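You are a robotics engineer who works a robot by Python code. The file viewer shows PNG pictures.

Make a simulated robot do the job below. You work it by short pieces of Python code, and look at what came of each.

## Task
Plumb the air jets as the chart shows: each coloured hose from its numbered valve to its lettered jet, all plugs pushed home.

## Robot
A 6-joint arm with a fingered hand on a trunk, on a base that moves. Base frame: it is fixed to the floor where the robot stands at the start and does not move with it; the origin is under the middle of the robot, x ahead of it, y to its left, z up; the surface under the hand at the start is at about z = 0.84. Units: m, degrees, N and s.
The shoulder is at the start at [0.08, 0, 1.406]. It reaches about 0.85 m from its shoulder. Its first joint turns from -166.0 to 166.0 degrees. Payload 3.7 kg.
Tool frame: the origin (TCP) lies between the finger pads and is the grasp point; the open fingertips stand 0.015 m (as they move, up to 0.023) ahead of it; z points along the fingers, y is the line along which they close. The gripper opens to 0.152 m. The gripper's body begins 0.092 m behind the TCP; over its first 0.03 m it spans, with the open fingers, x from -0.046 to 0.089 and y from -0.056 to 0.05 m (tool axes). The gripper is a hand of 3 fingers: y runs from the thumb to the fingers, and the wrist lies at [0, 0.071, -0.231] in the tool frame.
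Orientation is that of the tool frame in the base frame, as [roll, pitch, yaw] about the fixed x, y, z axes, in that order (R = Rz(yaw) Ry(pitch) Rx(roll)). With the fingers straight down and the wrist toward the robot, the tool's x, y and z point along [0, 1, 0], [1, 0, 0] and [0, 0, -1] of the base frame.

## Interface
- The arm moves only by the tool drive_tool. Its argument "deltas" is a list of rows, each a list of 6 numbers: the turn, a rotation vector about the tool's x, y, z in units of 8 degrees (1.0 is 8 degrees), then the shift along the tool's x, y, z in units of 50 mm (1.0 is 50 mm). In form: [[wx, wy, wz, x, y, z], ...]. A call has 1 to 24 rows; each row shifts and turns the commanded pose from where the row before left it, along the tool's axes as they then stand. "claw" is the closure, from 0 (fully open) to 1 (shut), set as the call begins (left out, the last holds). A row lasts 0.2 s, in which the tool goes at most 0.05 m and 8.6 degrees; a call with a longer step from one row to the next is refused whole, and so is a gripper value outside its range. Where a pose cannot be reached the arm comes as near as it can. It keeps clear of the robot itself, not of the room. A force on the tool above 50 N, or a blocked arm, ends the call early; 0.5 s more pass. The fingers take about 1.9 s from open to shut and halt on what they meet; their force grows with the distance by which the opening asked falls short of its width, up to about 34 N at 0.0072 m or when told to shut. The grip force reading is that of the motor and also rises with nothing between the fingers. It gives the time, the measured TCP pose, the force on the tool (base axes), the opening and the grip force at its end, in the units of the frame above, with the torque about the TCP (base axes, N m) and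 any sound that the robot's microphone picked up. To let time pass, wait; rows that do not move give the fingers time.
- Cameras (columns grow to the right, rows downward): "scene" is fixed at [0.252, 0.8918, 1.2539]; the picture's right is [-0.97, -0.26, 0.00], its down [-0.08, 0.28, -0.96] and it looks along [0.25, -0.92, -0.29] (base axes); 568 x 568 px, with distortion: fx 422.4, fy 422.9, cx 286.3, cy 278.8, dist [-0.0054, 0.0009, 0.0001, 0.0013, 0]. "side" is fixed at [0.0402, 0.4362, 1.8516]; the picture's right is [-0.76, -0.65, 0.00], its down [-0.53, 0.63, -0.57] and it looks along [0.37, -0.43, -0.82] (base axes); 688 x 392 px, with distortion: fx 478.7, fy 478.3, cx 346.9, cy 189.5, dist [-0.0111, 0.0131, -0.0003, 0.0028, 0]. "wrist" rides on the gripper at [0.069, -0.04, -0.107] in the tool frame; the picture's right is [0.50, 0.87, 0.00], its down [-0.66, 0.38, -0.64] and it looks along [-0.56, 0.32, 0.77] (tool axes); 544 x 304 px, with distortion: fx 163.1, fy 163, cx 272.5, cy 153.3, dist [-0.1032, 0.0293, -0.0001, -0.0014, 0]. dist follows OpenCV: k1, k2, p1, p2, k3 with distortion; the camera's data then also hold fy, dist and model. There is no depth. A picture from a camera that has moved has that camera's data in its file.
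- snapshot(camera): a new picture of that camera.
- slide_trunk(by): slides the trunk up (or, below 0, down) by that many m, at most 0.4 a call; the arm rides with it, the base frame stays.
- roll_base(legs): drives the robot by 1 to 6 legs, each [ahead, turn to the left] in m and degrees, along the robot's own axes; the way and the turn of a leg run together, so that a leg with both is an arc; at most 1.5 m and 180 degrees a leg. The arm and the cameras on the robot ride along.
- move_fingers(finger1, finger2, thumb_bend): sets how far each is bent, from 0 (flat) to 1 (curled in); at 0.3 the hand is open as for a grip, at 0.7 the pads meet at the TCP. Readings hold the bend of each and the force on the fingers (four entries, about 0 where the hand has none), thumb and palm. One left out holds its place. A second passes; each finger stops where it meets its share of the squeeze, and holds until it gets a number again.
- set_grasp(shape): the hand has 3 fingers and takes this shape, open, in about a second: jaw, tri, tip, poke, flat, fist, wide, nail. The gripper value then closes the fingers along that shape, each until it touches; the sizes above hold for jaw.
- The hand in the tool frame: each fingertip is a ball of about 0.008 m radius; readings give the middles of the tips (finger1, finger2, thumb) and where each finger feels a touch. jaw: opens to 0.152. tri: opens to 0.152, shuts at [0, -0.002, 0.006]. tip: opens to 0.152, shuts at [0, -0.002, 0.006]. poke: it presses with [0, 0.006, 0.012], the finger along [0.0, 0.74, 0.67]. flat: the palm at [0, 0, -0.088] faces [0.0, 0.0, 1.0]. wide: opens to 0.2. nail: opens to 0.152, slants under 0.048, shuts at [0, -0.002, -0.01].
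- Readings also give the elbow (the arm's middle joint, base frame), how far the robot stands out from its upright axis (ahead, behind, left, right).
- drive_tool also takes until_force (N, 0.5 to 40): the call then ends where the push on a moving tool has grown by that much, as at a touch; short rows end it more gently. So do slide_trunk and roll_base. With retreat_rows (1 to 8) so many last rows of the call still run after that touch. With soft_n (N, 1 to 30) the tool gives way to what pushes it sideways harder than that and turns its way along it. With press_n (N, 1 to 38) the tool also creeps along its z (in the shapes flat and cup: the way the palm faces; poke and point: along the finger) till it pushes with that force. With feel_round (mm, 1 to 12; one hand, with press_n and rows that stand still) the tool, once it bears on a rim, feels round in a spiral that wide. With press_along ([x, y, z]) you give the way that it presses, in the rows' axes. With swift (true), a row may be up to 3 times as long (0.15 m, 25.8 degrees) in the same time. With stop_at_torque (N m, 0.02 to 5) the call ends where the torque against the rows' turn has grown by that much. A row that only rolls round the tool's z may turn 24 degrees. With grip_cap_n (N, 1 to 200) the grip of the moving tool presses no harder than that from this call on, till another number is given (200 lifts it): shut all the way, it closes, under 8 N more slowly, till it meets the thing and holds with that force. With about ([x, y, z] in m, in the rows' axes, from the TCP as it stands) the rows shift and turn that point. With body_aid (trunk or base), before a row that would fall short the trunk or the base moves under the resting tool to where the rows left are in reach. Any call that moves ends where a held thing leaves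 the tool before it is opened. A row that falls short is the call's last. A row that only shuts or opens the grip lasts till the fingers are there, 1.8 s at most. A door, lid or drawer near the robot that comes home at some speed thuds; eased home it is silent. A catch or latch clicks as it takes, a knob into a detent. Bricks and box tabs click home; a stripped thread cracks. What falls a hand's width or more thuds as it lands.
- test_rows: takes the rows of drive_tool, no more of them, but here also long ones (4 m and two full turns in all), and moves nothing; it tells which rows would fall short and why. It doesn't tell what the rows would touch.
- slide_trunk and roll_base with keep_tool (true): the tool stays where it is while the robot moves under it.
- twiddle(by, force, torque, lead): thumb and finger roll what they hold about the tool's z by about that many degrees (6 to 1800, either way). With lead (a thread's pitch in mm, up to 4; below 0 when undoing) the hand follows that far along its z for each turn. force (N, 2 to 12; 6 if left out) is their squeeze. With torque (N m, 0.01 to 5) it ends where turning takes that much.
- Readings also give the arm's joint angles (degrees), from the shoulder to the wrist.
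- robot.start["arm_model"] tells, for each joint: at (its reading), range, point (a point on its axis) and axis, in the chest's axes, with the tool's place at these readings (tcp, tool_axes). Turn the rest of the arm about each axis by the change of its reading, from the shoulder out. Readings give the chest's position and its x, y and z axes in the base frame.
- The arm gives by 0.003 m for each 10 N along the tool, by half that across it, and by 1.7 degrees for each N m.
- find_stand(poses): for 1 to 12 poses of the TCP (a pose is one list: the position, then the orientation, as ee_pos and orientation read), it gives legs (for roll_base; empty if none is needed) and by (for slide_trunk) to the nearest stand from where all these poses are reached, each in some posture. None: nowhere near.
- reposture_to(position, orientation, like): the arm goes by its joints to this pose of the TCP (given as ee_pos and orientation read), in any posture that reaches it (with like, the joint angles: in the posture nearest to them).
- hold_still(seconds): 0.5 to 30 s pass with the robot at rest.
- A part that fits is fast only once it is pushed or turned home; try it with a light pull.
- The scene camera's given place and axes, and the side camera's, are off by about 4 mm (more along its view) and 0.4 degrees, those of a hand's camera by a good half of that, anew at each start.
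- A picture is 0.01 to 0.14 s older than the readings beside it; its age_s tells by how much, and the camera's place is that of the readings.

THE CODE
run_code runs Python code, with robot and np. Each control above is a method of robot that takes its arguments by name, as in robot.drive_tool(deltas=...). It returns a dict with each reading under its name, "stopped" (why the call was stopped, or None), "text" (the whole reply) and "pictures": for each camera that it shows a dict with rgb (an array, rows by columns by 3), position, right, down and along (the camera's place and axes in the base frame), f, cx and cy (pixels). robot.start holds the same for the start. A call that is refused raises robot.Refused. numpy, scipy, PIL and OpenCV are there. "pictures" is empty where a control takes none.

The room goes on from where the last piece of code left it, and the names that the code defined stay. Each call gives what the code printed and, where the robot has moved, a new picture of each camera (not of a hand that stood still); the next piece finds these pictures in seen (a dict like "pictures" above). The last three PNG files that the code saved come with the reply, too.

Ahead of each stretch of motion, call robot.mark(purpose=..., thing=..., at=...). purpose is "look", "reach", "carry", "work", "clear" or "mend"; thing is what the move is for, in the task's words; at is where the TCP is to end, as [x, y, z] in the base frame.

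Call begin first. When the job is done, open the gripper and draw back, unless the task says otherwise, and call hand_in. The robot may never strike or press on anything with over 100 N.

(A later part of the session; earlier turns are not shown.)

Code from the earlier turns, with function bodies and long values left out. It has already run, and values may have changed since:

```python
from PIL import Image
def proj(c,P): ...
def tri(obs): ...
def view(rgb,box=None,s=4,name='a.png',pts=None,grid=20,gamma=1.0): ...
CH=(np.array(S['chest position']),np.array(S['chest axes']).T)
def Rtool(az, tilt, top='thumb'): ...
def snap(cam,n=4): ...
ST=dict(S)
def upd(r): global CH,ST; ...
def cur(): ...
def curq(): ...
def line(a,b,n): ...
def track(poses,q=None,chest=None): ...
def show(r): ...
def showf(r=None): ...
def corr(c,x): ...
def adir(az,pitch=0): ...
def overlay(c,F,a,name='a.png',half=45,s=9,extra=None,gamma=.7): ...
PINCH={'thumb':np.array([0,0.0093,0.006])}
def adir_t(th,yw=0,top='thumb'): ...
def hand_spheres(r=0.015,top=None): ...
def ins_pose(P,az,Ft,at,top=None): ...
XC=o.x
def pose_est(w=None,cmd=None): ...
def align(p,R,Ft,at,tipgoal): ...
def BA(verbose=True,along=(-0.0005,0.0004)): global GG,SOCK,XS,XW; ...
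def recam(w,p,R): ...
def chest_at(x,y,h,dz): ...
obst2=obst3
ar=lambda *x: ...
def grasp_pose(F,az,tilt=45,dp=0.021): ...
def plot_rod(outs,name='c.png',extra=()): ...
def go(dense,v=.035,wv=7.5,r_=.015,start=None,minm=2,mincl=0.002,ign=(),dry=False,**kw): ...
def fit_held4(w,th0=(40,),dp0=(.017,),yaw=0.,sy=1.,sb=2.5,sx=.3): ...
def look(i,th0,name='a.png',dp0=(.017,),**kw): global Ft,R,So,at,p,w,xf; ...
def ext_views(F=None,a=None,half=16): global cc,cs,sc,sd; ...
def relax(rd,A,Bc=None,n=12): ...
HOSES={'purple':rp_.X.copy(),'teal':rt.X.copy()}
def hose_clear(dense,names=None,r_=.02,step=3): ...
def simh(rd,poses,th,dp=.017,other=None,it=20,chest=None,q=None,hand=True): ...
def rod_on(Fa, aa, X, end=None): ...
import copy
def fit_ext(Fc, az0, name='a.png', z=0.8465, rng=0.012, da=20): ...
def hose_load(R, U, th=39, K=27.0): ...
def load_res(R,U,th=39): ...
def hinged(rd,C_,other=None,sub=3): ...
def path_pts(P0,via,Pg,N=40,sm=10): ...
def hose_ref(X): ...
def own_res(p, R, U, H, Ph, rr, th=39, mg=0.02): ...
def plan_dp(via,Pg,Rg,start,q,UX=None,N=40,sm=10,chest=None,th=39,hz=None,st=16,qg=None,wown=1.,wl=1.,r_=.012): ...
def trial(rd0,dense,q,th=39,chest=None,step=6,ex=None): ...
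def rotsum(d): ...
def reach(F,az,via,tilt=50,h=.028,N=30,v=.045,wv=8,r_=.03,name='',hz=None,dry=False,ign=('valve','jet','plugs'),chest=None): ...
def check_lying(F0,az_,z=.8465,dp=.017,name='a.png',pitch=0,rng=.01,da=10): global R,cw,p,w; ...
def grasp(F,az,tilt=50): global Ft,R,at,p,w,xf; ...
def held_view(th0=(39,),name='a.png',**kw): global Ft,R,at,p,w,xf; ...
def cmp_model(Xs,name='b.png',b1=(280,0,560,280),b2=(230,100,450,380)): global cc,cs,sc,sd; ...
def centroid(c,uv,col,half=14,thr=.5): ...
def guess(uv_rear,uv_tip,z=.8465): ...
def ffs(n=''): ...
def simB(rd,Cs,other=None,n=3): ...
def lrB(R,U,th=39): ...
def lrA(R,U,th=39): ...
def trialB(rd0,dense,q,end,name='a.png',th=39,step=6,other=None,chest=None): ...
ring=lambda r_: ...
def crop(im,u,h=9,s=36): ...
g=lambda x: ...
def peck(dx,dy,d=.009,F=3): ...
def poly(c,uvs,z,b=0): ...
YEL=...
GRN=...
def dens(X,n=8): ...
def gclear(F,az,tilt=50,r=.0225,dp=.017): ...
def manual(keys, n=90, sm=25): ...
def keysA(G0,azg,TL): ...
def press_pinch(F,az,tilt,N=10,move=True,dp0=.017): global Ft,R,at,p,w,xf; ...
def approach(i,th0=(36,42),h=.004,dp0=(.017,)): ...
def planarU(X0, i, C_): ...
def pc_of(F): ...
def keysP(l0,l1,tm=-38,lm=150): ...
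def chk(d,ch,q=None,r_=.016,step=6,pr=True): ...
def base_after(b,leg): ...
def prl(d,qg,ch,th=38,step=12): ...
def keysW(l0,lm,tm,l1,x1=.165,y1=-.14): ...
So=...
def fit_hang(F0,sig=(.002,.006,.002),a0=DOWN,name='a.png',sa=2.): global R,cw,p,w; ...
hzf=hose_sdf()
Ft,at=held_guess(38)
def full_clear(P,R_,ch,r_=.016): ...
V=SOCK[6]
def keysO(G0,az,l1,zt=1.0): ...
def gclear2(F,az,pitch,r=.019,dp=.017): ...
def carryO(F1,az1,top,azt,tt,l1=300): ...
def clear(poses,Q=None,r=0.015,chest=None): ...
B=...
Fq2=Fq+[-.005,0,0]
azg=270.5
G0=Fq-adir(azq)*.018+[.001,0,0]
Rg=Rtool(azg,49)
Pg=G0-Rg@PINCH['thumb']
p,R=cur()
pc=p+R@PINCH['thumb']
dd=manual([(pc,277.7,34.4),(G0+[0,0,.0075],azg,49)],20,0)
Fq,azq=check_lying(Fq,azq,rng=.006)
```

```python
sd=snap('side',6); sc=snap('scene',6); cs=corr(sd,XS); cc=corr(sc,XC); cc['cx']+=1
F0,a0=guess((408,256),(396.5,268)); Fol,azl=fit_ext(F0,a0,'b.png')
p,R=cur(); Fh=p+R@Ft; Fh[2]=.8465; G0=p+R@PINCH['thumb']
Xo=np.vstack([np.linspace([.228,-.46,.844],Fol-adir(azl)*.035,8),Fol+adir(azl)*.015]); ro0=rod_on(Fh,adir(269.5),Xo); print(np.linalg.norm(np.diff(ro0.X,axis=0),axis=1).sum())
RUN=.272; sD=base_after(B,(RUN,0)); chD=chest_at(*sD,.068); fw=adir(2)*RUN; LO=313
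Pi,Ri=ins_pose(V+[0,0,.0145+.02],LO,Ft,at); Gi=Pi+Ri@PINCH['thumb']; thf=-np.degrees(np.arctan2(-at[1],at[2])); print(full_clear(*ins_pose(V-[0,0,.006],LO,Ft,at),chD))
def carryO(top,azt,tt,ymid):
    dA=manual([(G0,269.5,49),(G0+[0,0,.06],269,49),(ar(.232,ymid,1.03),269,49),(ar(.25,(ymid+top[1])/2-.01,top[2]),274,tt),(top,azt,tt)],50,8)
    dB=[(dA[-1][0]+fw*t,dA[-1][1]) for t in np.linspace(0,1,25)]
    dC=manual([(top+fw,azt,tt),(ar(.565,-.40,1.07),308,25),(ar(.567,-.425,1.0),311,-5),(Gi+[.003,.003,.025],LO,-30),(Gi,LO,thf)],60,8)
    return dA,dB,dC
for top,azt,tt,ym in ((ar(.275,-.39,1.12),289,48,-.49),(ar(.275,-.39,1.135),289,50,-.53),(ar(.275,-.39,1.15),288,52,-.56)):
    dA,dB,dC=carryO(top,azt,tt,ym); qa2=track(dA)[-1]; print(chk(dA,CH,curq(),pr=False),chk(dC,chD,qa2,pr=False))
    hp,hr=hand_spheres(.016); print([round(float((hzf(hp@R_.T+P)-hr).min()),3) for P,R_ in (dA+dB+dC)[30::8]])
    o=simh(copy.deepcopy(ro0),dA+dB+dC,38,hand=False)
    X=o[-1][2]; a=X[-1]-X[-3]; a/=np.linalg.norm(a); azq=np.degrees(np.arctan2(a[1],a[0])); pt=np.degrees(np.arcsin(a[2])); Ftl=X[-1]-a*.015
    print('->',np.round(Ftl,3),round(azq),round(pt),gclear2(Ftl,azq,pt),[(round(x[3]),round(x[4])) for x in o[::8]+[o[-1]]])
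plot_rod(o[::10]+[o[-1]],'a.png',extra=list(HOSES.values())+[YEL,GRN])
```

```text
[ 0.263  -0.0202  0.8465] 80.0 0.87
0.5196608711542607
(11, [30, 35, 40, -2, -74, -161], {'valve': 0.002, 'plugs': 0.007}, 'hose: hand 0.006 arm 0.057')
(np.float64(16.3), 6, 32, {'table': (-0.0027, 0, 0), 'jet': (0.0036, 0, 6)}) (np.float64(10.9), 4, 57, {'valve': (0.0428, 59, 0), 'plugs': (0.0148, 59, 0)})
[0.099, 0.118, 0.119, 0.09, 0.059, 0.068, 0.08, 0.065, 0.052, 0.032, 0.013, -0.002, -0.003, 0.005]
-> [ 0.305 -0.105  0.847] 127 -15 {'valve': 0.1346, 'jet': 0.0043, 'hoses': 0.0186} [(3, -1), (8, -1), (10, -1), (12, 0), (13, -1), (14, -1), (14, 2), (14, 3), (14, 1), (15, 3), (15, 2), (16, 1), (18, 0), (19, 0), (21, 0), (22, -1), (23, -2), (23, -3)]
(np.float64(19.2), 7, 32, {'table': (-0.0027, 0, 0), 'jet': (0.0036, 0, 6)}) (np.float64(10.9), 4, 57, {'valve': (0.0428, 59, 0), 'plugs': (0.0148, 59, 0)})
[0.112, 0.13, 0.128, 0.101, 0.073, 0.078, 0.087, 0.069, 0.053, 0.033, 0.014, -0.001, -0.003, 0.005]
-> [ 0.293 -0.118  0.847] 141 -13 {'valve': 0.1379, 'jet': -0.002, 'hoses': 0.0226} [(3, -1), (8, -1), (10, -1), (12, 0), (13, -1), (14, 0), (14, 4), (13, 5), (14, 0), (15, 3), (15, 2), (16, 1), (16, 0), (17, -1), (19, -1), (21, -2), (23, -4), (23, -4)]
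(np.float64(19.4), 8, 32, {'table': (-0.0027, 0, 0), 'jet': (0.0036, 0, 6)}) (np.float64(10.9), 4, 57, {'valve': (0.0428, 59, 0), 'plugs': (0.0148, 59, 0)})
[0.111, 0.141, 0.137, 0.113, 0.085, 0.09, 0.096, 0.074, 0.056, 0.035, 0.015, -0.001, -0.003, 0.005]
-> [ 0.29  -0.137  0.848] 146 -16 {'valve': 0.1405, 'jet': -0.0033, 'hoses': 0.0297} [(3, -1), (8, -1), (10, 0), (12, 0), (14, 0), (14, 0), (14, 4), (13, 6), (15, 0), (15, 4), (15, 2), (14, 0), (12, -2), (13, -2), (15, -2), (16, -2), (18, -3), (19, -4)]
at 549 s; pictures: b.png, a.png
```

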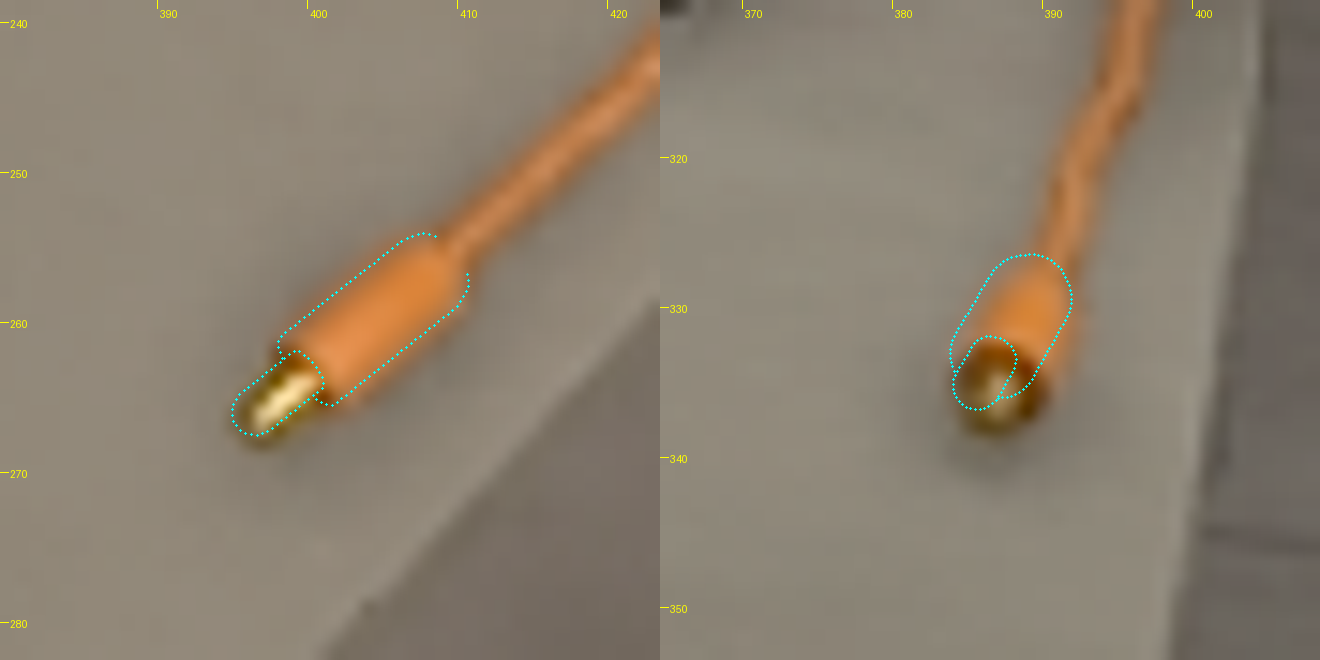

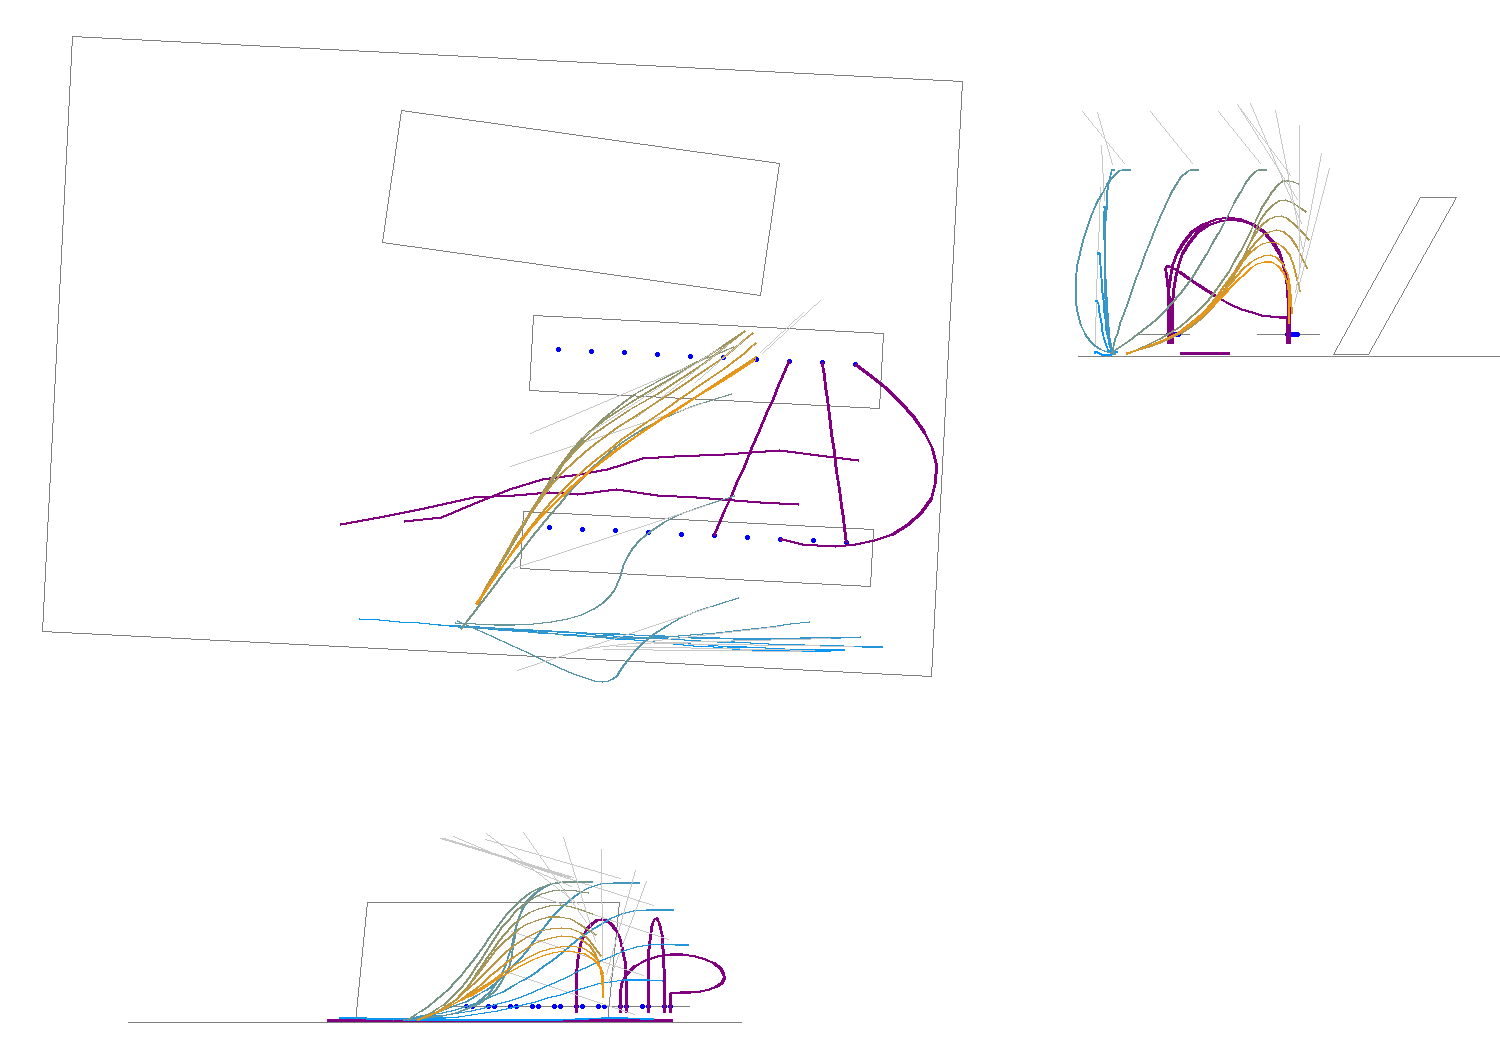

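```python
top=ar(.275,-.39,1.12); dA,dB,dC=carryO(top,288,48,-.49); dA[0]=cur()
robot.mark(purpose='carry',thing='orange plug to valve 7',at=[float(v) for v in Pi])
r=go(dA,.028,5,r_=.016,ign=('table','jet')); showf()
if r is not None and not r['stopped'] and min(ST['finger forces'][:2])>5:
    r=upd(robot.roll_base(legs=[[RUN,0]])); show(r); showf(); B=(CH[0][0],CH[0][1],np.degrees(np.arctan2(CH[1][1,0],CH[1][0,0])))
w=snap('wrist',6); Ft,at,xf,s_,c=fit_held4(w,th0=(39,45),dp0=(.018,)); print(np.round(xf,1),round(s_,2)); overlay(c,Ft,at,'a.png',half=36,s=12,gamma=.55); p,R=pose_est(w)
```

```text
rows 14 margin 16.4 step 14.2 q3min 42 {'table': (0.0109, 0, 0), 'jet': (0.0073, 0, 6)} qend [ -22.    3.  116.  -91.  -96. -119.]
t 552.5 stop None pos [0.2782, -0.3927, 1.1304] rpy [-132.5, -0.1, -162.2] F [-0.4, 0.9, -0.1] w 0.0371 ff 11.0 q [-20.8, 3.5, 0.0, 115.8, -90.3, -95.7, -119.3] chest [-0.1466, -0.3044, 1.4732]
bend [0.68, 0.67, 1.0] forces [11.5, 11.4, 0.0, 0.0, 0.0, 0.0] tips [[0.0122, 0.0073, 0.0054], [-0.0125, 0.0065, 0.0049], [-0.0004, 0.0298, -0.0401]] {'touch': [[0.0066, 0.007, 0.007], [-0.007, 0.007, 0.0059], None]}
t 554.9 stop None pos [0.5512, -0.3809, 1.1298] rpy [-132.5, -0.3, -162.1] F [0.0, 0.5, 1.0] w 0.0368 ff 10.6 q [-20.9, 3.5, 0.0, 115.8, -90.4, -95.8, -119.4] chest [0.1278, -0.2941, 1.475]
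bend [0.68, 0.67, 1.0] forces [11.4, 11.1, 0.0, 0.1, 0.0, 0.0] tips [[0.0122, 0.0073, 0.0054], [-0.0125, 0.0065, 0.0049], [-0.0004, 0.0298, -0.0401]] {'touch': [[0.0068, 0.0064, 0.0059], [-0.0071, 0.0082, 0.0063], None]}
[44.5 17.8 -0.7 -0.8 -0.1] 0.61
at 556 s; pictures: scene, wrist, side, a.png
```

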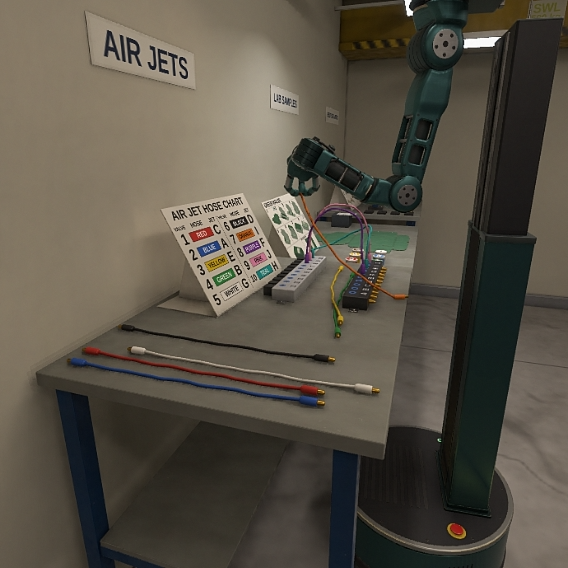

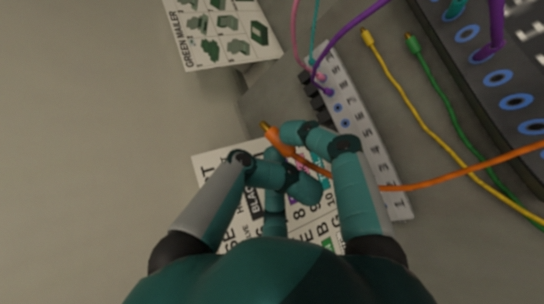

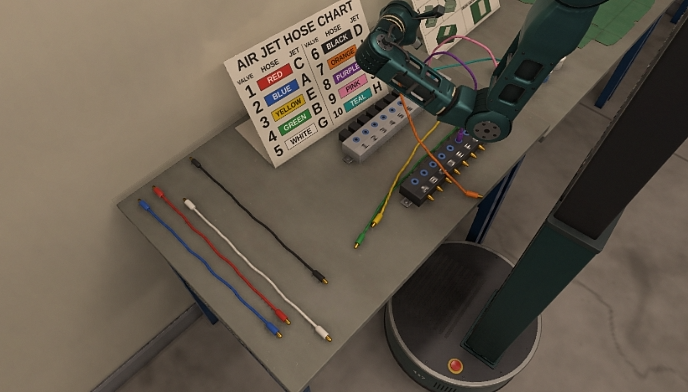

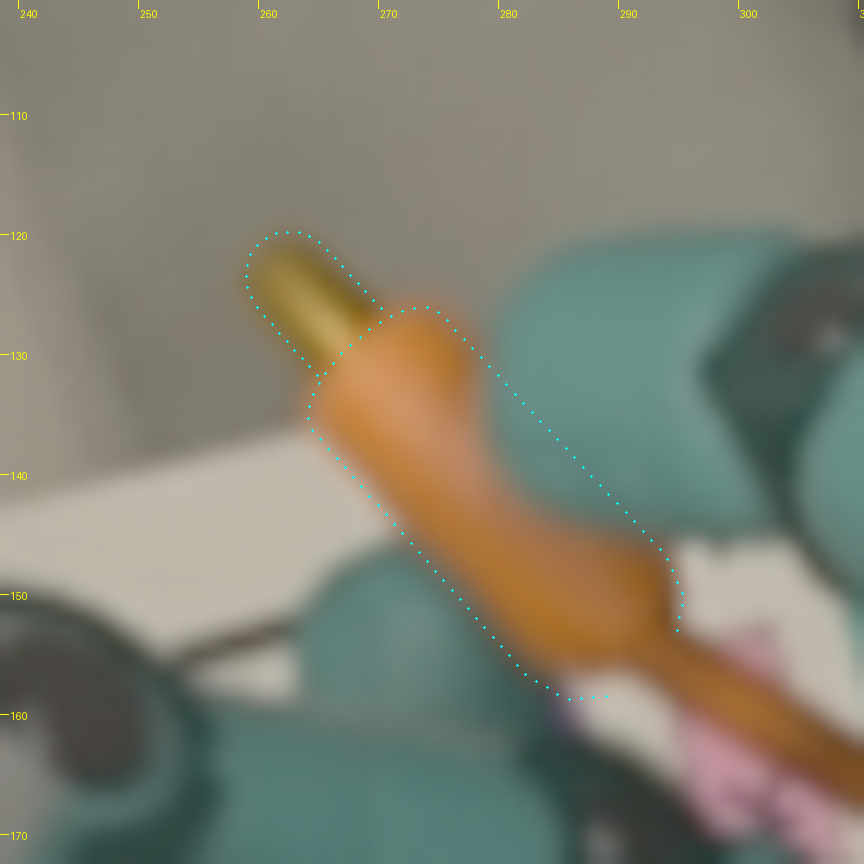

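```python
sd=snap('side',6); sc=snap('scene',6); cs=corr(sd,XS); cc=corr(sc,XC); cc['cx']+=1
view(sd['rgb'],(385,80,500,215),7,'a.png',grid=10,gamma=.7); view(sc['rgb'],(290,180,420,315),7,'b.png',grid=10,gamma=.7)
cw=corr(recam(w,p,R),XW); view(w['rgb'],(270,100,544,240),5,'c.png',grid=20,gamma=.7)
```

```text
at 557 s; pictures: a.png, b.png, c.png
```

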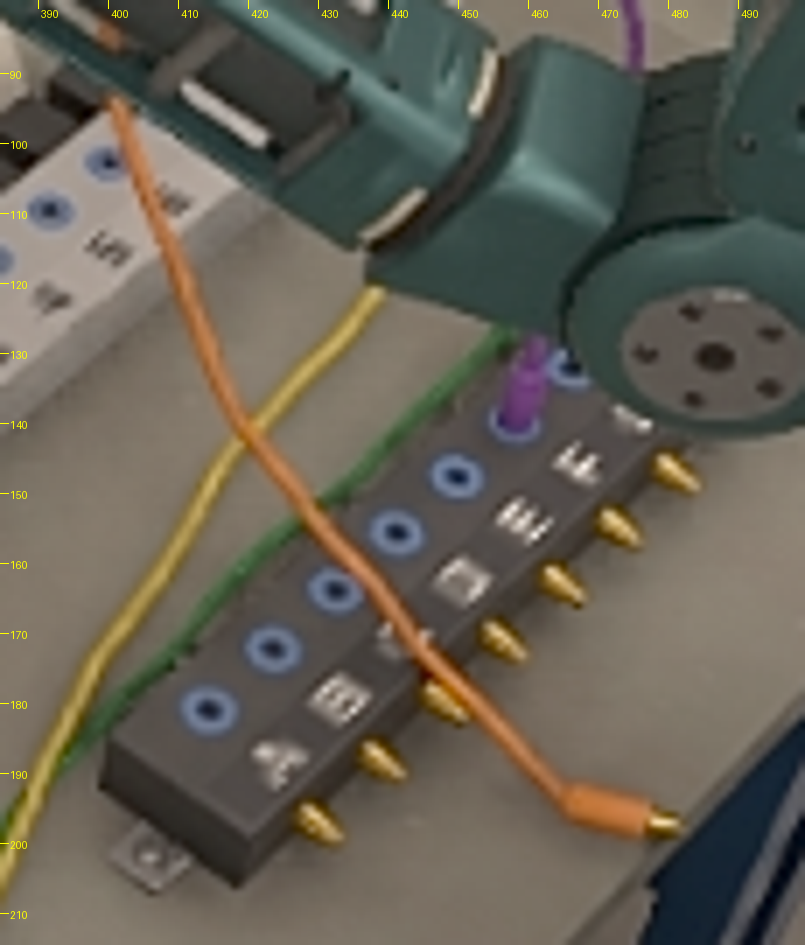

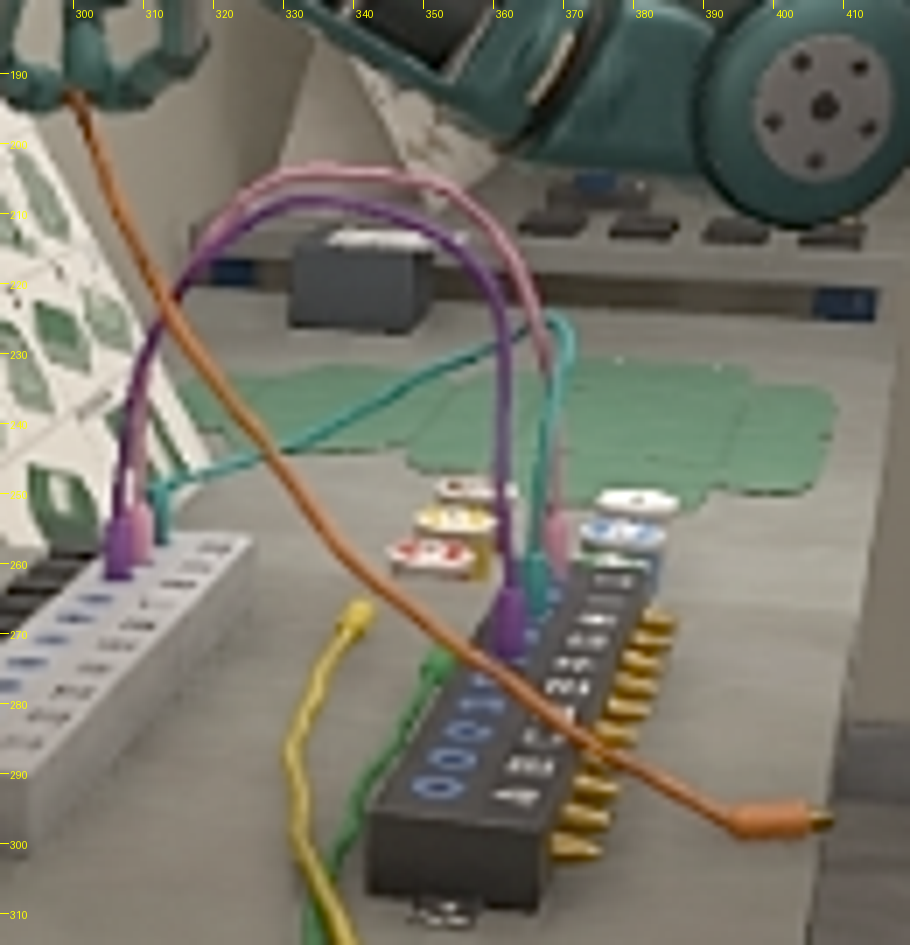

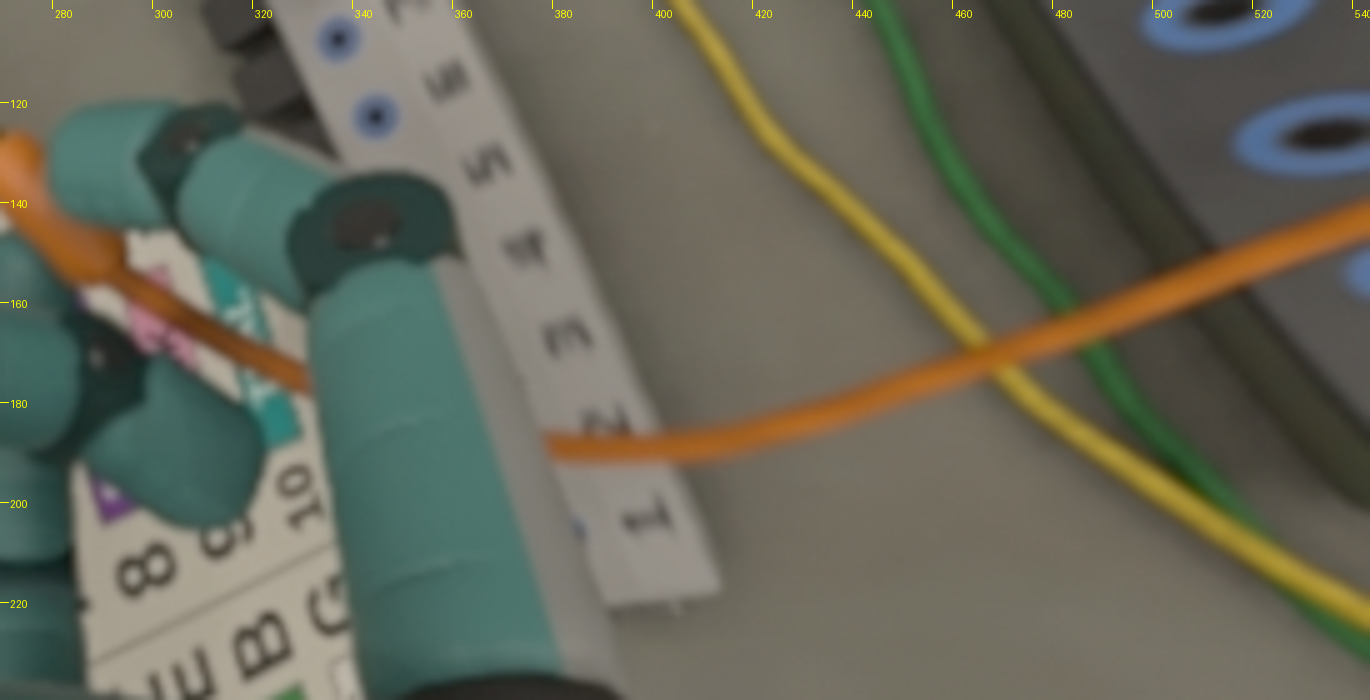

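```python
pts=[((400.5,93),(316,230)),((409,118),(327,244)),((417,139),(338,258)),((435,160),(359,274)),((447,176),(374,286)),((465,194),(394,297)),((481.5,197.5),(408,297))]
for a,b in pts[-2:]: print(tri([(cs,a),(cc,b)]))
Fh=p+R@Ft; ah=R@at; Tr=tri([(cs,(465,194)),(cc,(394,297))])[0]; Tt=tri([(cs,(481.5,197.5)),(cc,(408,297))])[0]; Tr[2]=Tt[2]=.8465
X0=np.array([Fh-ah*.07+[-.01,0,-.02],[.48,-.30,1.02],[.42,-.29,.94],[.33,-.28,.885],Tr,Tt]); ro1=rod_on(Fh,ah,X0,1); at_=(Tt-Tr)/np.linalg.norm(Tt-Tr); relax(ro1,(Fh,ah),(Tr+at_*.029,at_),20)
k=R.T@ro1.kap(); print('now kap',k[0],'side',k@adir_t(134),np.linalg.norm(np.diff(ro1.X,axis=0),axis=1).sum())
i1=view(sd['rgb'],(385,30,500,215),4.5,None,pts=proj(cs,ro1.X),gamma=.7); i2=view(sc['rgb'],(290,150,420,335),4.5,None,pts=proj(cc,ro1.X),gamma=.7); W_=Image.new('RGB',(i1.width+i2.width,i1.height)); W_.paste(i1,(0,0)); W_.paste(i2,(i1.width,0)); W_.save('b.png')
p,R=cur(); G0=p+R@PINCH['thumb']; thf=-np.degrees(np.arctan2(-at[1],at[2]))
for LO in (316,321):
    Pi,Ri=ins_pose(V+[0,0,.0145+.02],LO,Ft,at); Gi=Pi+Ri@PINCH['thumb']; print(full_clear(*ins_pose(V-[0,0,.006],LO,Ft,at),CH))
    dC=manual([(G0,288,47.5),(ar(.565,-.392,1.10),LO-3,40),(ar(.575,-.41,1.04),LO+2,15),(ar(.572,-.43,.985),LO,-15),(Gi+[.005,.0,.022],LO,thf+8),(Gi,LO,thf)],60,6); dC[0]=(p,R); dC[-1]=(Pi,Ri)
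    print(chk(dC,CH,curq(),pr=False),[round(float((hzf(hp@R_.T+P)-hr).min()),3) for P,R_ in dC[::6]])
    o=simh(copy.deepcopy(ro1),dC+line(dC[-1],(Pi-[0,0,.034],Ri),6),44,hand=False); print(np.round(o[-1][2][-3:],3).tolist(),[(round(x[3]),round(x[4])) for x in o[::5]+[o[-1]]])
plot_rod(o[::8]+[o[-1]],'a.png',extra=list(HOSES.values())+[YEL,GRN])
```

```text
(array([ 0.2537, -0.28  ,  0.8445]), [array([0. , 0.1]), array([-0.1, -0. ])])
(array([ 0.2162, -0.2995,  0.8416]), [array([0.3, 0.4]), array([-0.4, -0.1])])
now kap 14.065308594214125 side 5.938376743975748 0.5287810333133194
None
(np.float64(7.2), 8, 38, {'valve': (0.0425, 59, 4), 'chart': (0.0523, 59, 12), 'plugs': (0.0138, 59, 0)}) [0.088, 0.079, 0.072, 0.058, 0.041, 0.028, 0.017, 0.005, -0.008, -0.005]
[[0.25, -0.278, 0.846], [0.233, -0.291, 0.847], [0.215, -0.304, 0.847]] [(14, 6), (13, 4), (12, 1), (11, 0), (11, -1), (12, -2), (13, -2), (13, -2), (13, -1), (14, 0), (13, 1), (13, 2), (12, 3), (10, 1), (10, 1)]
None
(np.float64(3.4), 8, 37, {'valve': (0.0425, 59, 4), 'chart': (0.0449, 59, 12), 'plugs': (0.0127, 59, 0)}) [0.088, 0.08, 0.073, 0.06, 0.043, 0.029, 0.018, 0.006, -0.006, -0.006]
[[0.25, -0.278, 0.846], [0.232, -0.291, 0.847], [0.215, -0.304, 0.847]] [(14, 6), (13, 3), (12, 1), (11, -1), (11, -2), (11, -3), (12, -3), (13, -3), (13, -2), (13, -1), (13, 0), (13, 1), (13, 1), (11, 0), (11, 0)]
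at 557 s; pictures: b.png, a.png
```

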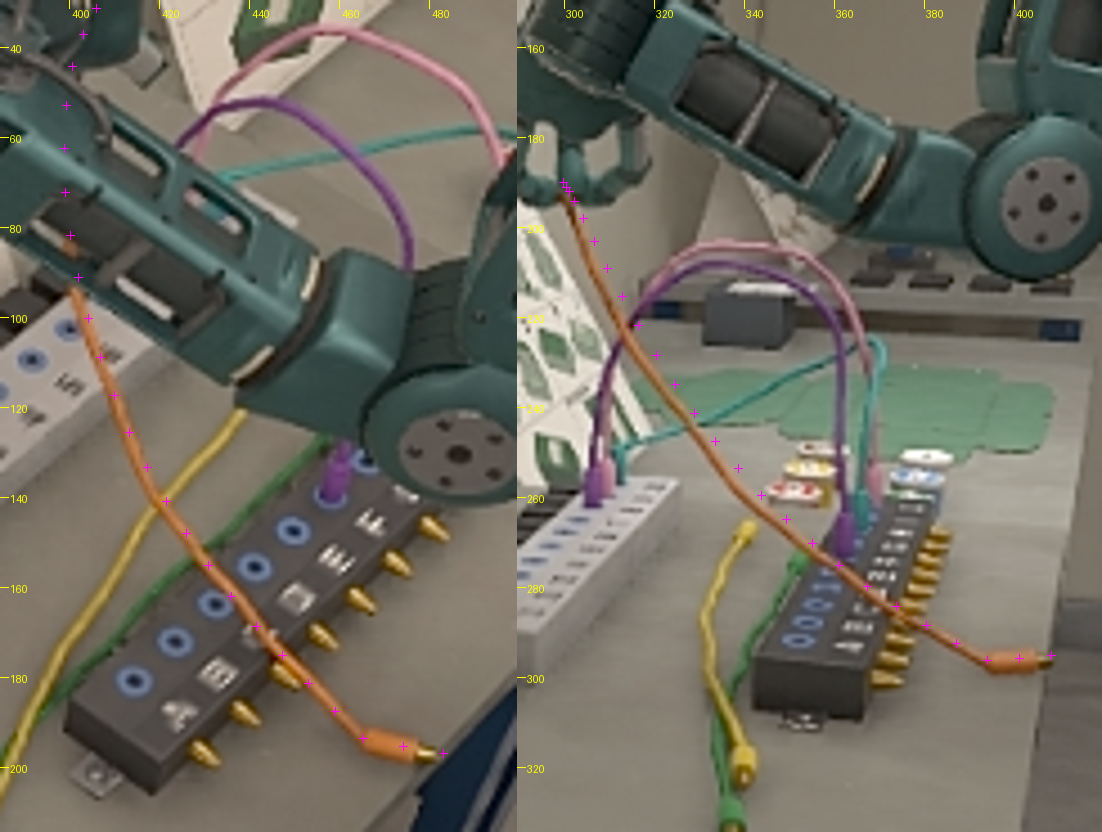

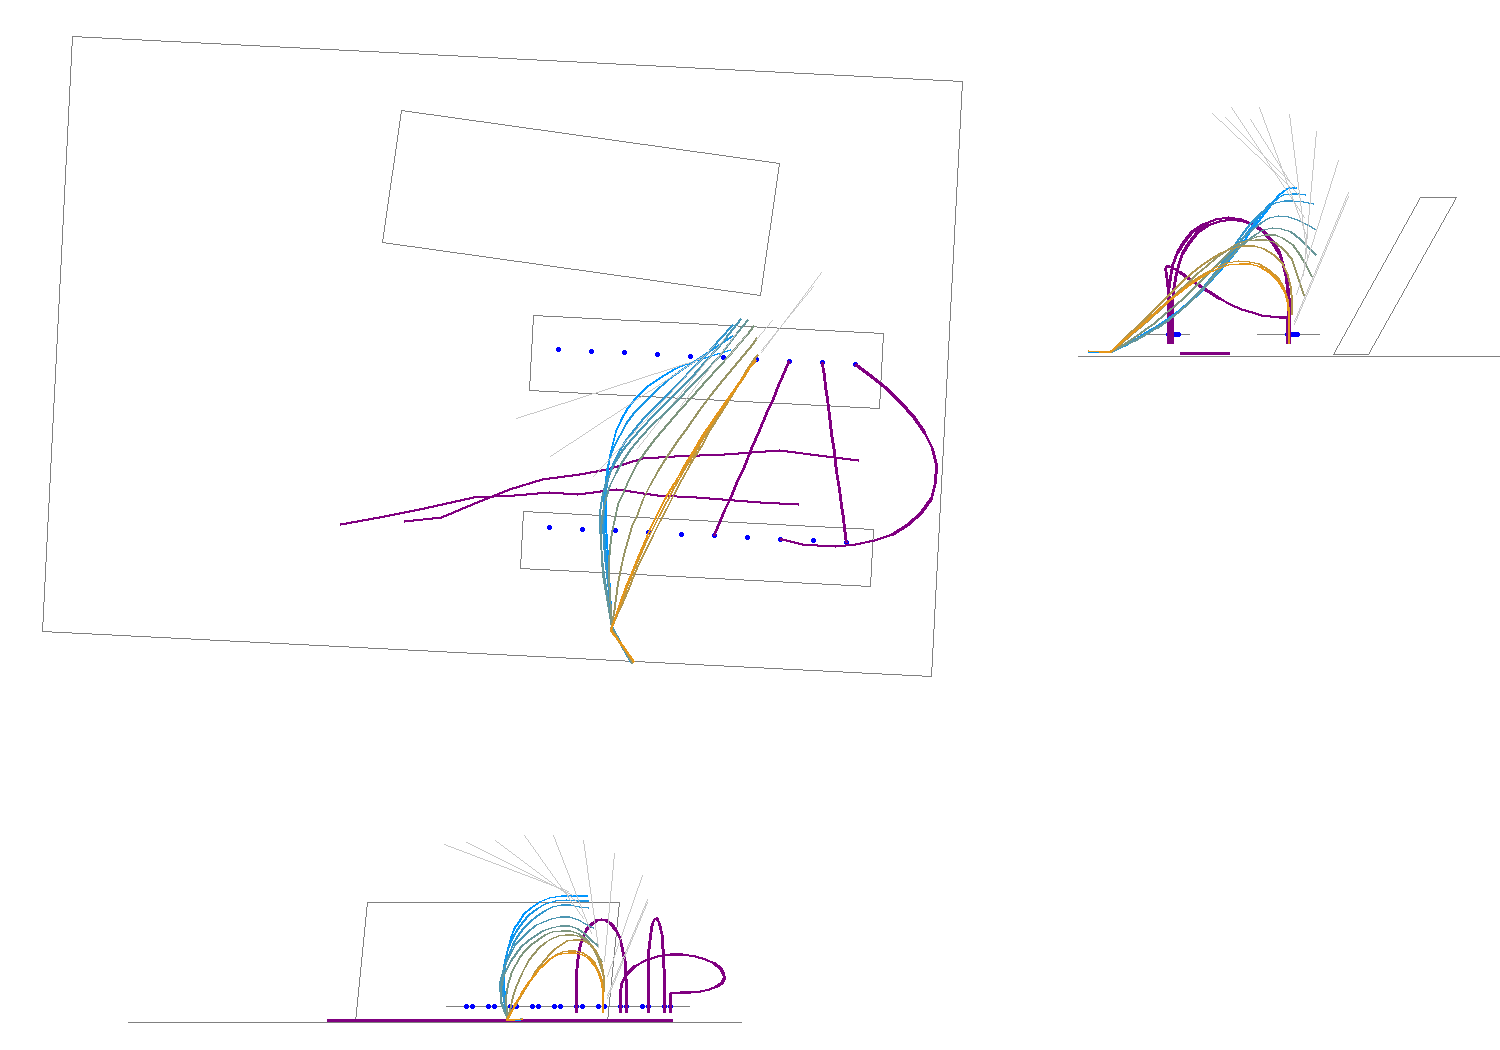

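```python
LO=318; ch2=(CH[0]-[0,0,.04],CH[1]); print(full_clear(*ins_pose(V-[0,0,.006],LO,Ft,adir_t(48)),ch2))
r=upd(robot.slide_trunk(by=-.04)); show(r); showf()
p,R=cur(); G0=p+R@PINCH['thumb']; Pi,Ri=ins_pose(V+[0,0,.0145+.022],LO,Ft,at); Gi=Pi+Ri@PINCH['thumb']
dC=manual([(G0,288,47.5),(ar(.565,-.392,1.07),LO-4,38),(ar(.577,-.41,1.03),LO,15),(ar(.575,-.43,.985),LO,-15),(Gi+[.007,.0,.022],LO,thf+8),(Gi,LO,thf)],60,6); dC[0]=(p,R); dC[-1]=(Pi,Ri)
print(hose_clear(dC,r_=.016,step=6))
r=go(dC,.02,5,r_=.016); showf()
if r is not None: look(6,(42,48),dp0=(.018,)); ext_views()
```

```text
None
t 558.2 stop None pos [0.551, -0.3802, 1.0915] rpy [-132.5, -0.1, -162.1] F [0.6, 0.0, -0.2] w 0.0368 ff 11.5 q [-20.9, 3.5, 0.0, 115.7, -90.4, -95.8, -119.3] chest [0.1265, -0.2939, 1.4359]
bend [0.68, 0.67, 1.0] forces [11.5, 10.9, 0.0, 0.1, 0.1, 0.0] tips [[0.0122, 0.0073, 0.0054], [-0.0125, 0.0065, 0.0049], [-0.0004, 0.0298, -0.0401]] {'touch': [[0.0052, 0.0071, 0.0055], [-0.0084, 0.0078, 0.0068], None]}
[(0.072, 1), (0.065, 1), (0.058, 2), (0.047, 2), (0.036, 2), (0.026, 2), (0.016, 2), (0.007, 2), (-0.006, 2), (-0.006, 2), (-0.0, 2)]
rows 23 margin 5.8 step 10.8 q3min 52 {'valve': (0.0445, 22, 4), 'chart': (0.0501, 22, 12), 'plugs': (0.0141, 22, 0)} qend [  30.   36.   53.    0.  -93. -166.]
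t 563.5 stop None pos [0.5566, -0.4472, 0.928] rpy [135.4, -1.1, -131.4] F [1.0, 0.3, -0.1] w 0.0383 ff 10.8 q [29.6, 36.5, 0.0, 52.3, 0.1, -93.6, -166.0] chest [0.1267, -0.2938, 1.4359]
bend [0.68, 0.67, 1.0] forces [11.0, 10.4, 0.0, 0.0, 0.1, 0.1] tips [[0.0103, 0.0054, 0.0046], [-0.0133, 0.0071, 0.0061], [0.0001, 0.0293, -0.0419]] {'touch': [[0.0058, 0.0064, 0.0059], [-0.0082, 0.0082, 0.0071], None]}
fit [51.3 17.3 -3.  -0.9 -0.1] 0.59 rings [0.3 1.3 0.6] [('5', 0.72), ('6', 0.76), ('7', 0.82)] | tip-socket mm [ 0.3 -2.4 20.9] axis deg [ 5.  -4.6]
at 564 s; pictures: scene, wrist, side, a.png, b.png
```

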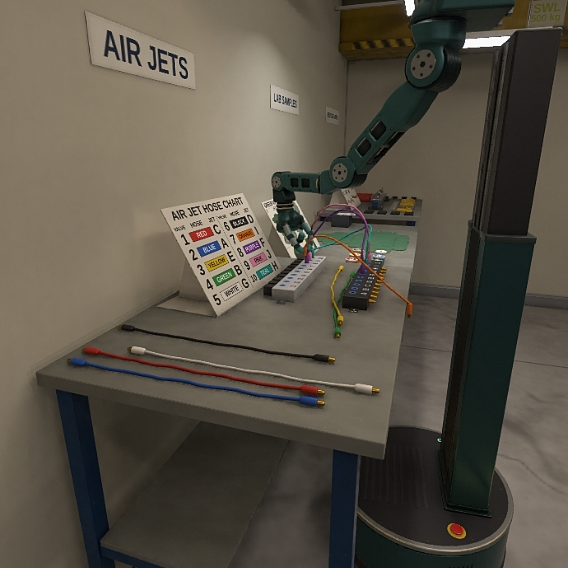

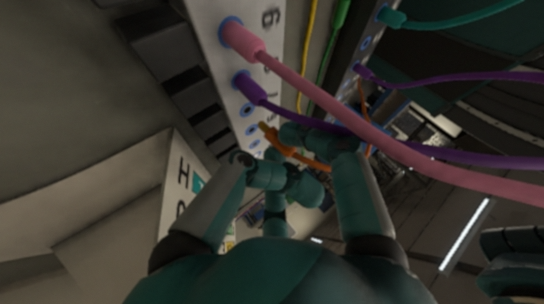

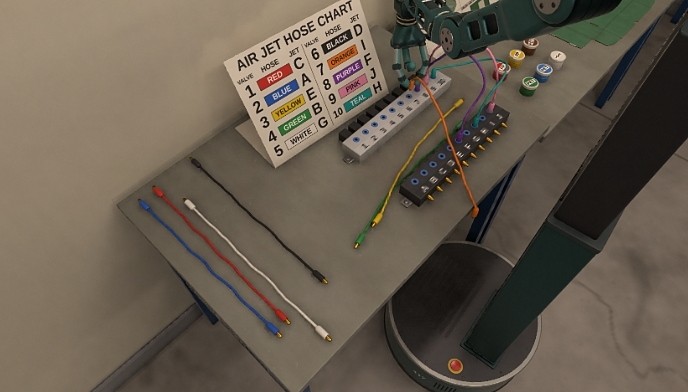

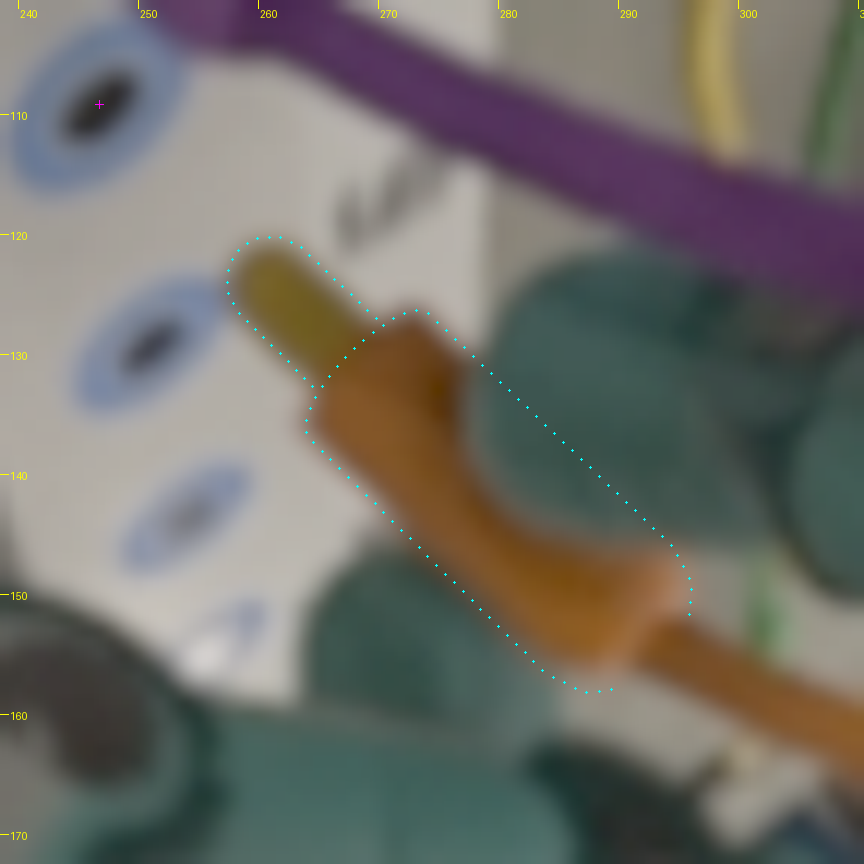

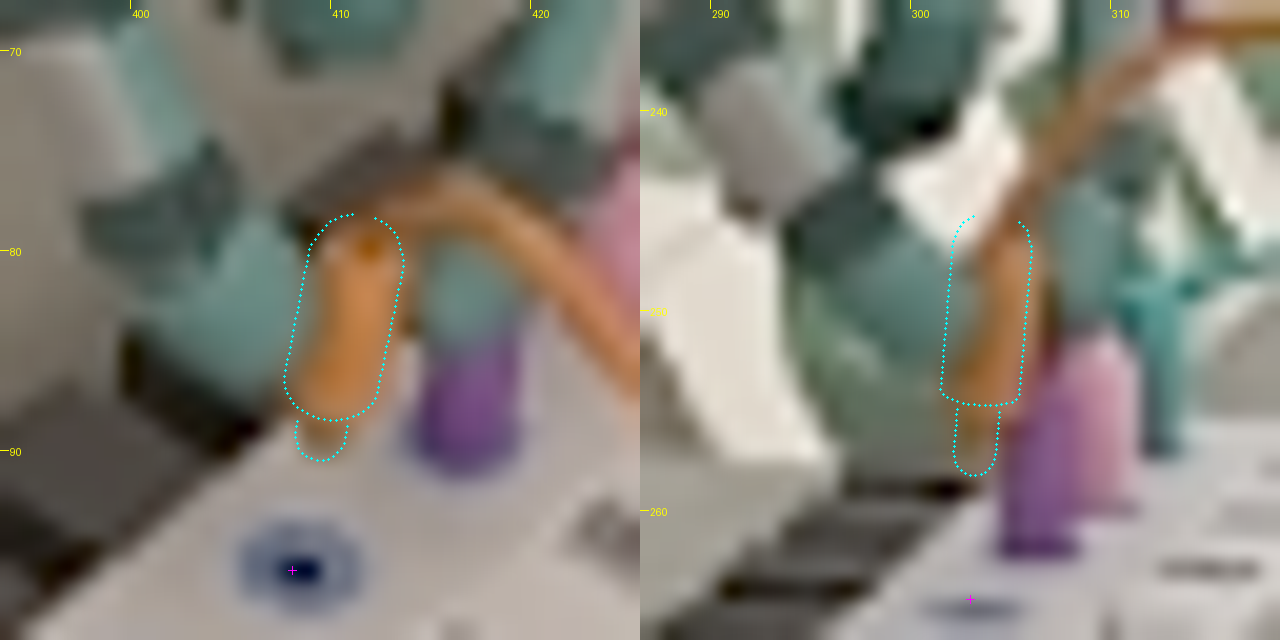

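```python
for th_ in (46,48.5,51.3):
    a_=adir_t(th_,xf[3]); P2,R2=align(p,R,Ft,a_,So+[0,0,-.0145-.005])
    for dz in (0,-.02,-.04,-.06): print(th_,dz,full_clear(P2,R2,(CH[0]+[0,0,dz],CH[1])))
hp,hr=hand_spheres(.016); A=hp@R2.T+P2; o_=obst2(A); print({k:np.round(v-hr,3).tolist() for k,v in o_.items() if k in('valve','plugs')}); print(np.round(A[8:12],3))
```

```text
46 0 (6, [30, 43, 30, 1, -79, -166], {'valve': 0.004, 'plugs': 0.002}, 'hose: hand 0.002 arm 0.062')
46 -0.02 (6, [30, 40, 41, 1, -87, -166], {'valve': 0.004, 'plugs': 0.002}, 'hose: hand 0.002 arm 0.042')
46 -0.04 (6, [30, 38, 49, 1, -93, -166], {'valve': 0.004, 'plugs': 0.002}, 'hose: hand 0.002 arm 0.023')
46 -0.06 (6, [30, 37, 55, 1, -98, -166], {'valve': 0.004, 'plugs': 0.002}, 'hose: hand 0.002 arm 0.006')
48.5 0 None
48.5 -0.02 (5, [30, 44, 30, 1, -83, -167], {'valve': 0.004, 'plugs': 0.001}, 'hose: hand 0.001 arm 0.056')
48.5 -0.04 (5, [30, 41, 41, 1, -91, -167], {'valve': 0.004, 'plugs': 0.001}, 'hose: hand 0.001 arm 0.033')
48.5 -0.06 (6, [30, 40, 48, 1, -96, -166], {'valve': 0.004, 'plugs': 0.001}, 'hose: hand 0.001 arm 0.013')
51.3 0 None
51.3 -0.02 None
51.3 -0.04 (5, [30, 47, 27, 2, -86, -167], {'valve': 0.004, 'plugs': 0.0}, 'hose: hand 0.000 arm 0.055')
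51.3 -0.06 (5, [30, 44, 39, 2, -94, -167], {'valve': 0.004, 'plugs': 0.0}, 'hose: hand 0.000 arm 0.027')
{'valve': [0.004, 0.016, 0.043, 0.066, 0.004, 0.015, 0.042, 0.073, 0.051, 0.023, 0.005, 0.04, 0.056, 0.033, 0.123, 0.177], 'plugs': [0.011, 0.003, 0.0, 0.028, 0.033, 0.042, 0.056, 0.063, 0.018, 0.012, 0.021, 0.059, 0.045, 0.031, 0.103, 0.151]}
[[ 0.568 -0.455  0.936]
 [ 0.566 -0.453  0.909]
 [ 0.588 -0.473  0.891]
 [ 0.627 -0.507  0.908]]
at 564 s; pictures: none, as the robot has not moved
```

```python
robot.mark(purpose='work',thing='push orange plug into valve 7',at=[float(v) for v in P2])
r=upd(robot.slide_trunk(by=-.058,keep_tool=True)); showf(); look(6,(48,53),dp0=(.0175,))
if min(ST['finger forces'][:2])>4: approach(6,(48,53),dp0=(.0175,))
```

```text
bend [0.68, 0.67, 1.0] forces [11.3, 10.5, 0.0, 0.0, 0.0, 0.0] tips [[0.0103, 0.0054, 0.0046], [-0.0133, 0.0071, 0.0061], [0.0001, 0.0293, -0.0419]] {'touch': [[0.0046, 0.0067, 0.0061], [-0.008, 0.0075, 0.0076], None]}
fit [51.2 17.  -2.6 -0.8 -0.1] 0.58 rings [1.  1.2 0.5] [('5', 0.74), ('6', 0.76), ('7', 0.81)] | tip-socket mm [ 0.8 -2.7 22. ] axis deg [ 4.9 -4.6]
t 566.6 stop None pos [0.5583, -0.4462, 0.9093] rpy [128.6, -0.9, -131.2] F [0.9, -1.0, 1.0] w 0.0383 ff 10.7 q [30.1, 42.6, 0.0, 45.5, 1.7, -99.4, -166.5] chest [0.1276, -0.2941, 1.3802]
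bend [0.68, 0.67, 1.0] forces [11.3, 10.5, 0.1, 0.1, 0.0, 0.0] tips [[0.0103, 0.0054, 0.0046], [-0.0133, 0.0071, 0.0061], [-0.0008, 0.0298, -0.0421]] {'touch': [[0.0049, 0.0065, 0.0066], [-0.0077, 0.008, 0.0069], None]}
fit [50.8 17.1 -2.6 -1.  -0.1] 0.58 rings [0. 0. 0.] [] | tip-socket mm [0.1 1.9 4.3] axis deg [-0.3  0.5]
at 567 s; pictures: scene, wrist, side, a.png, b.png
```

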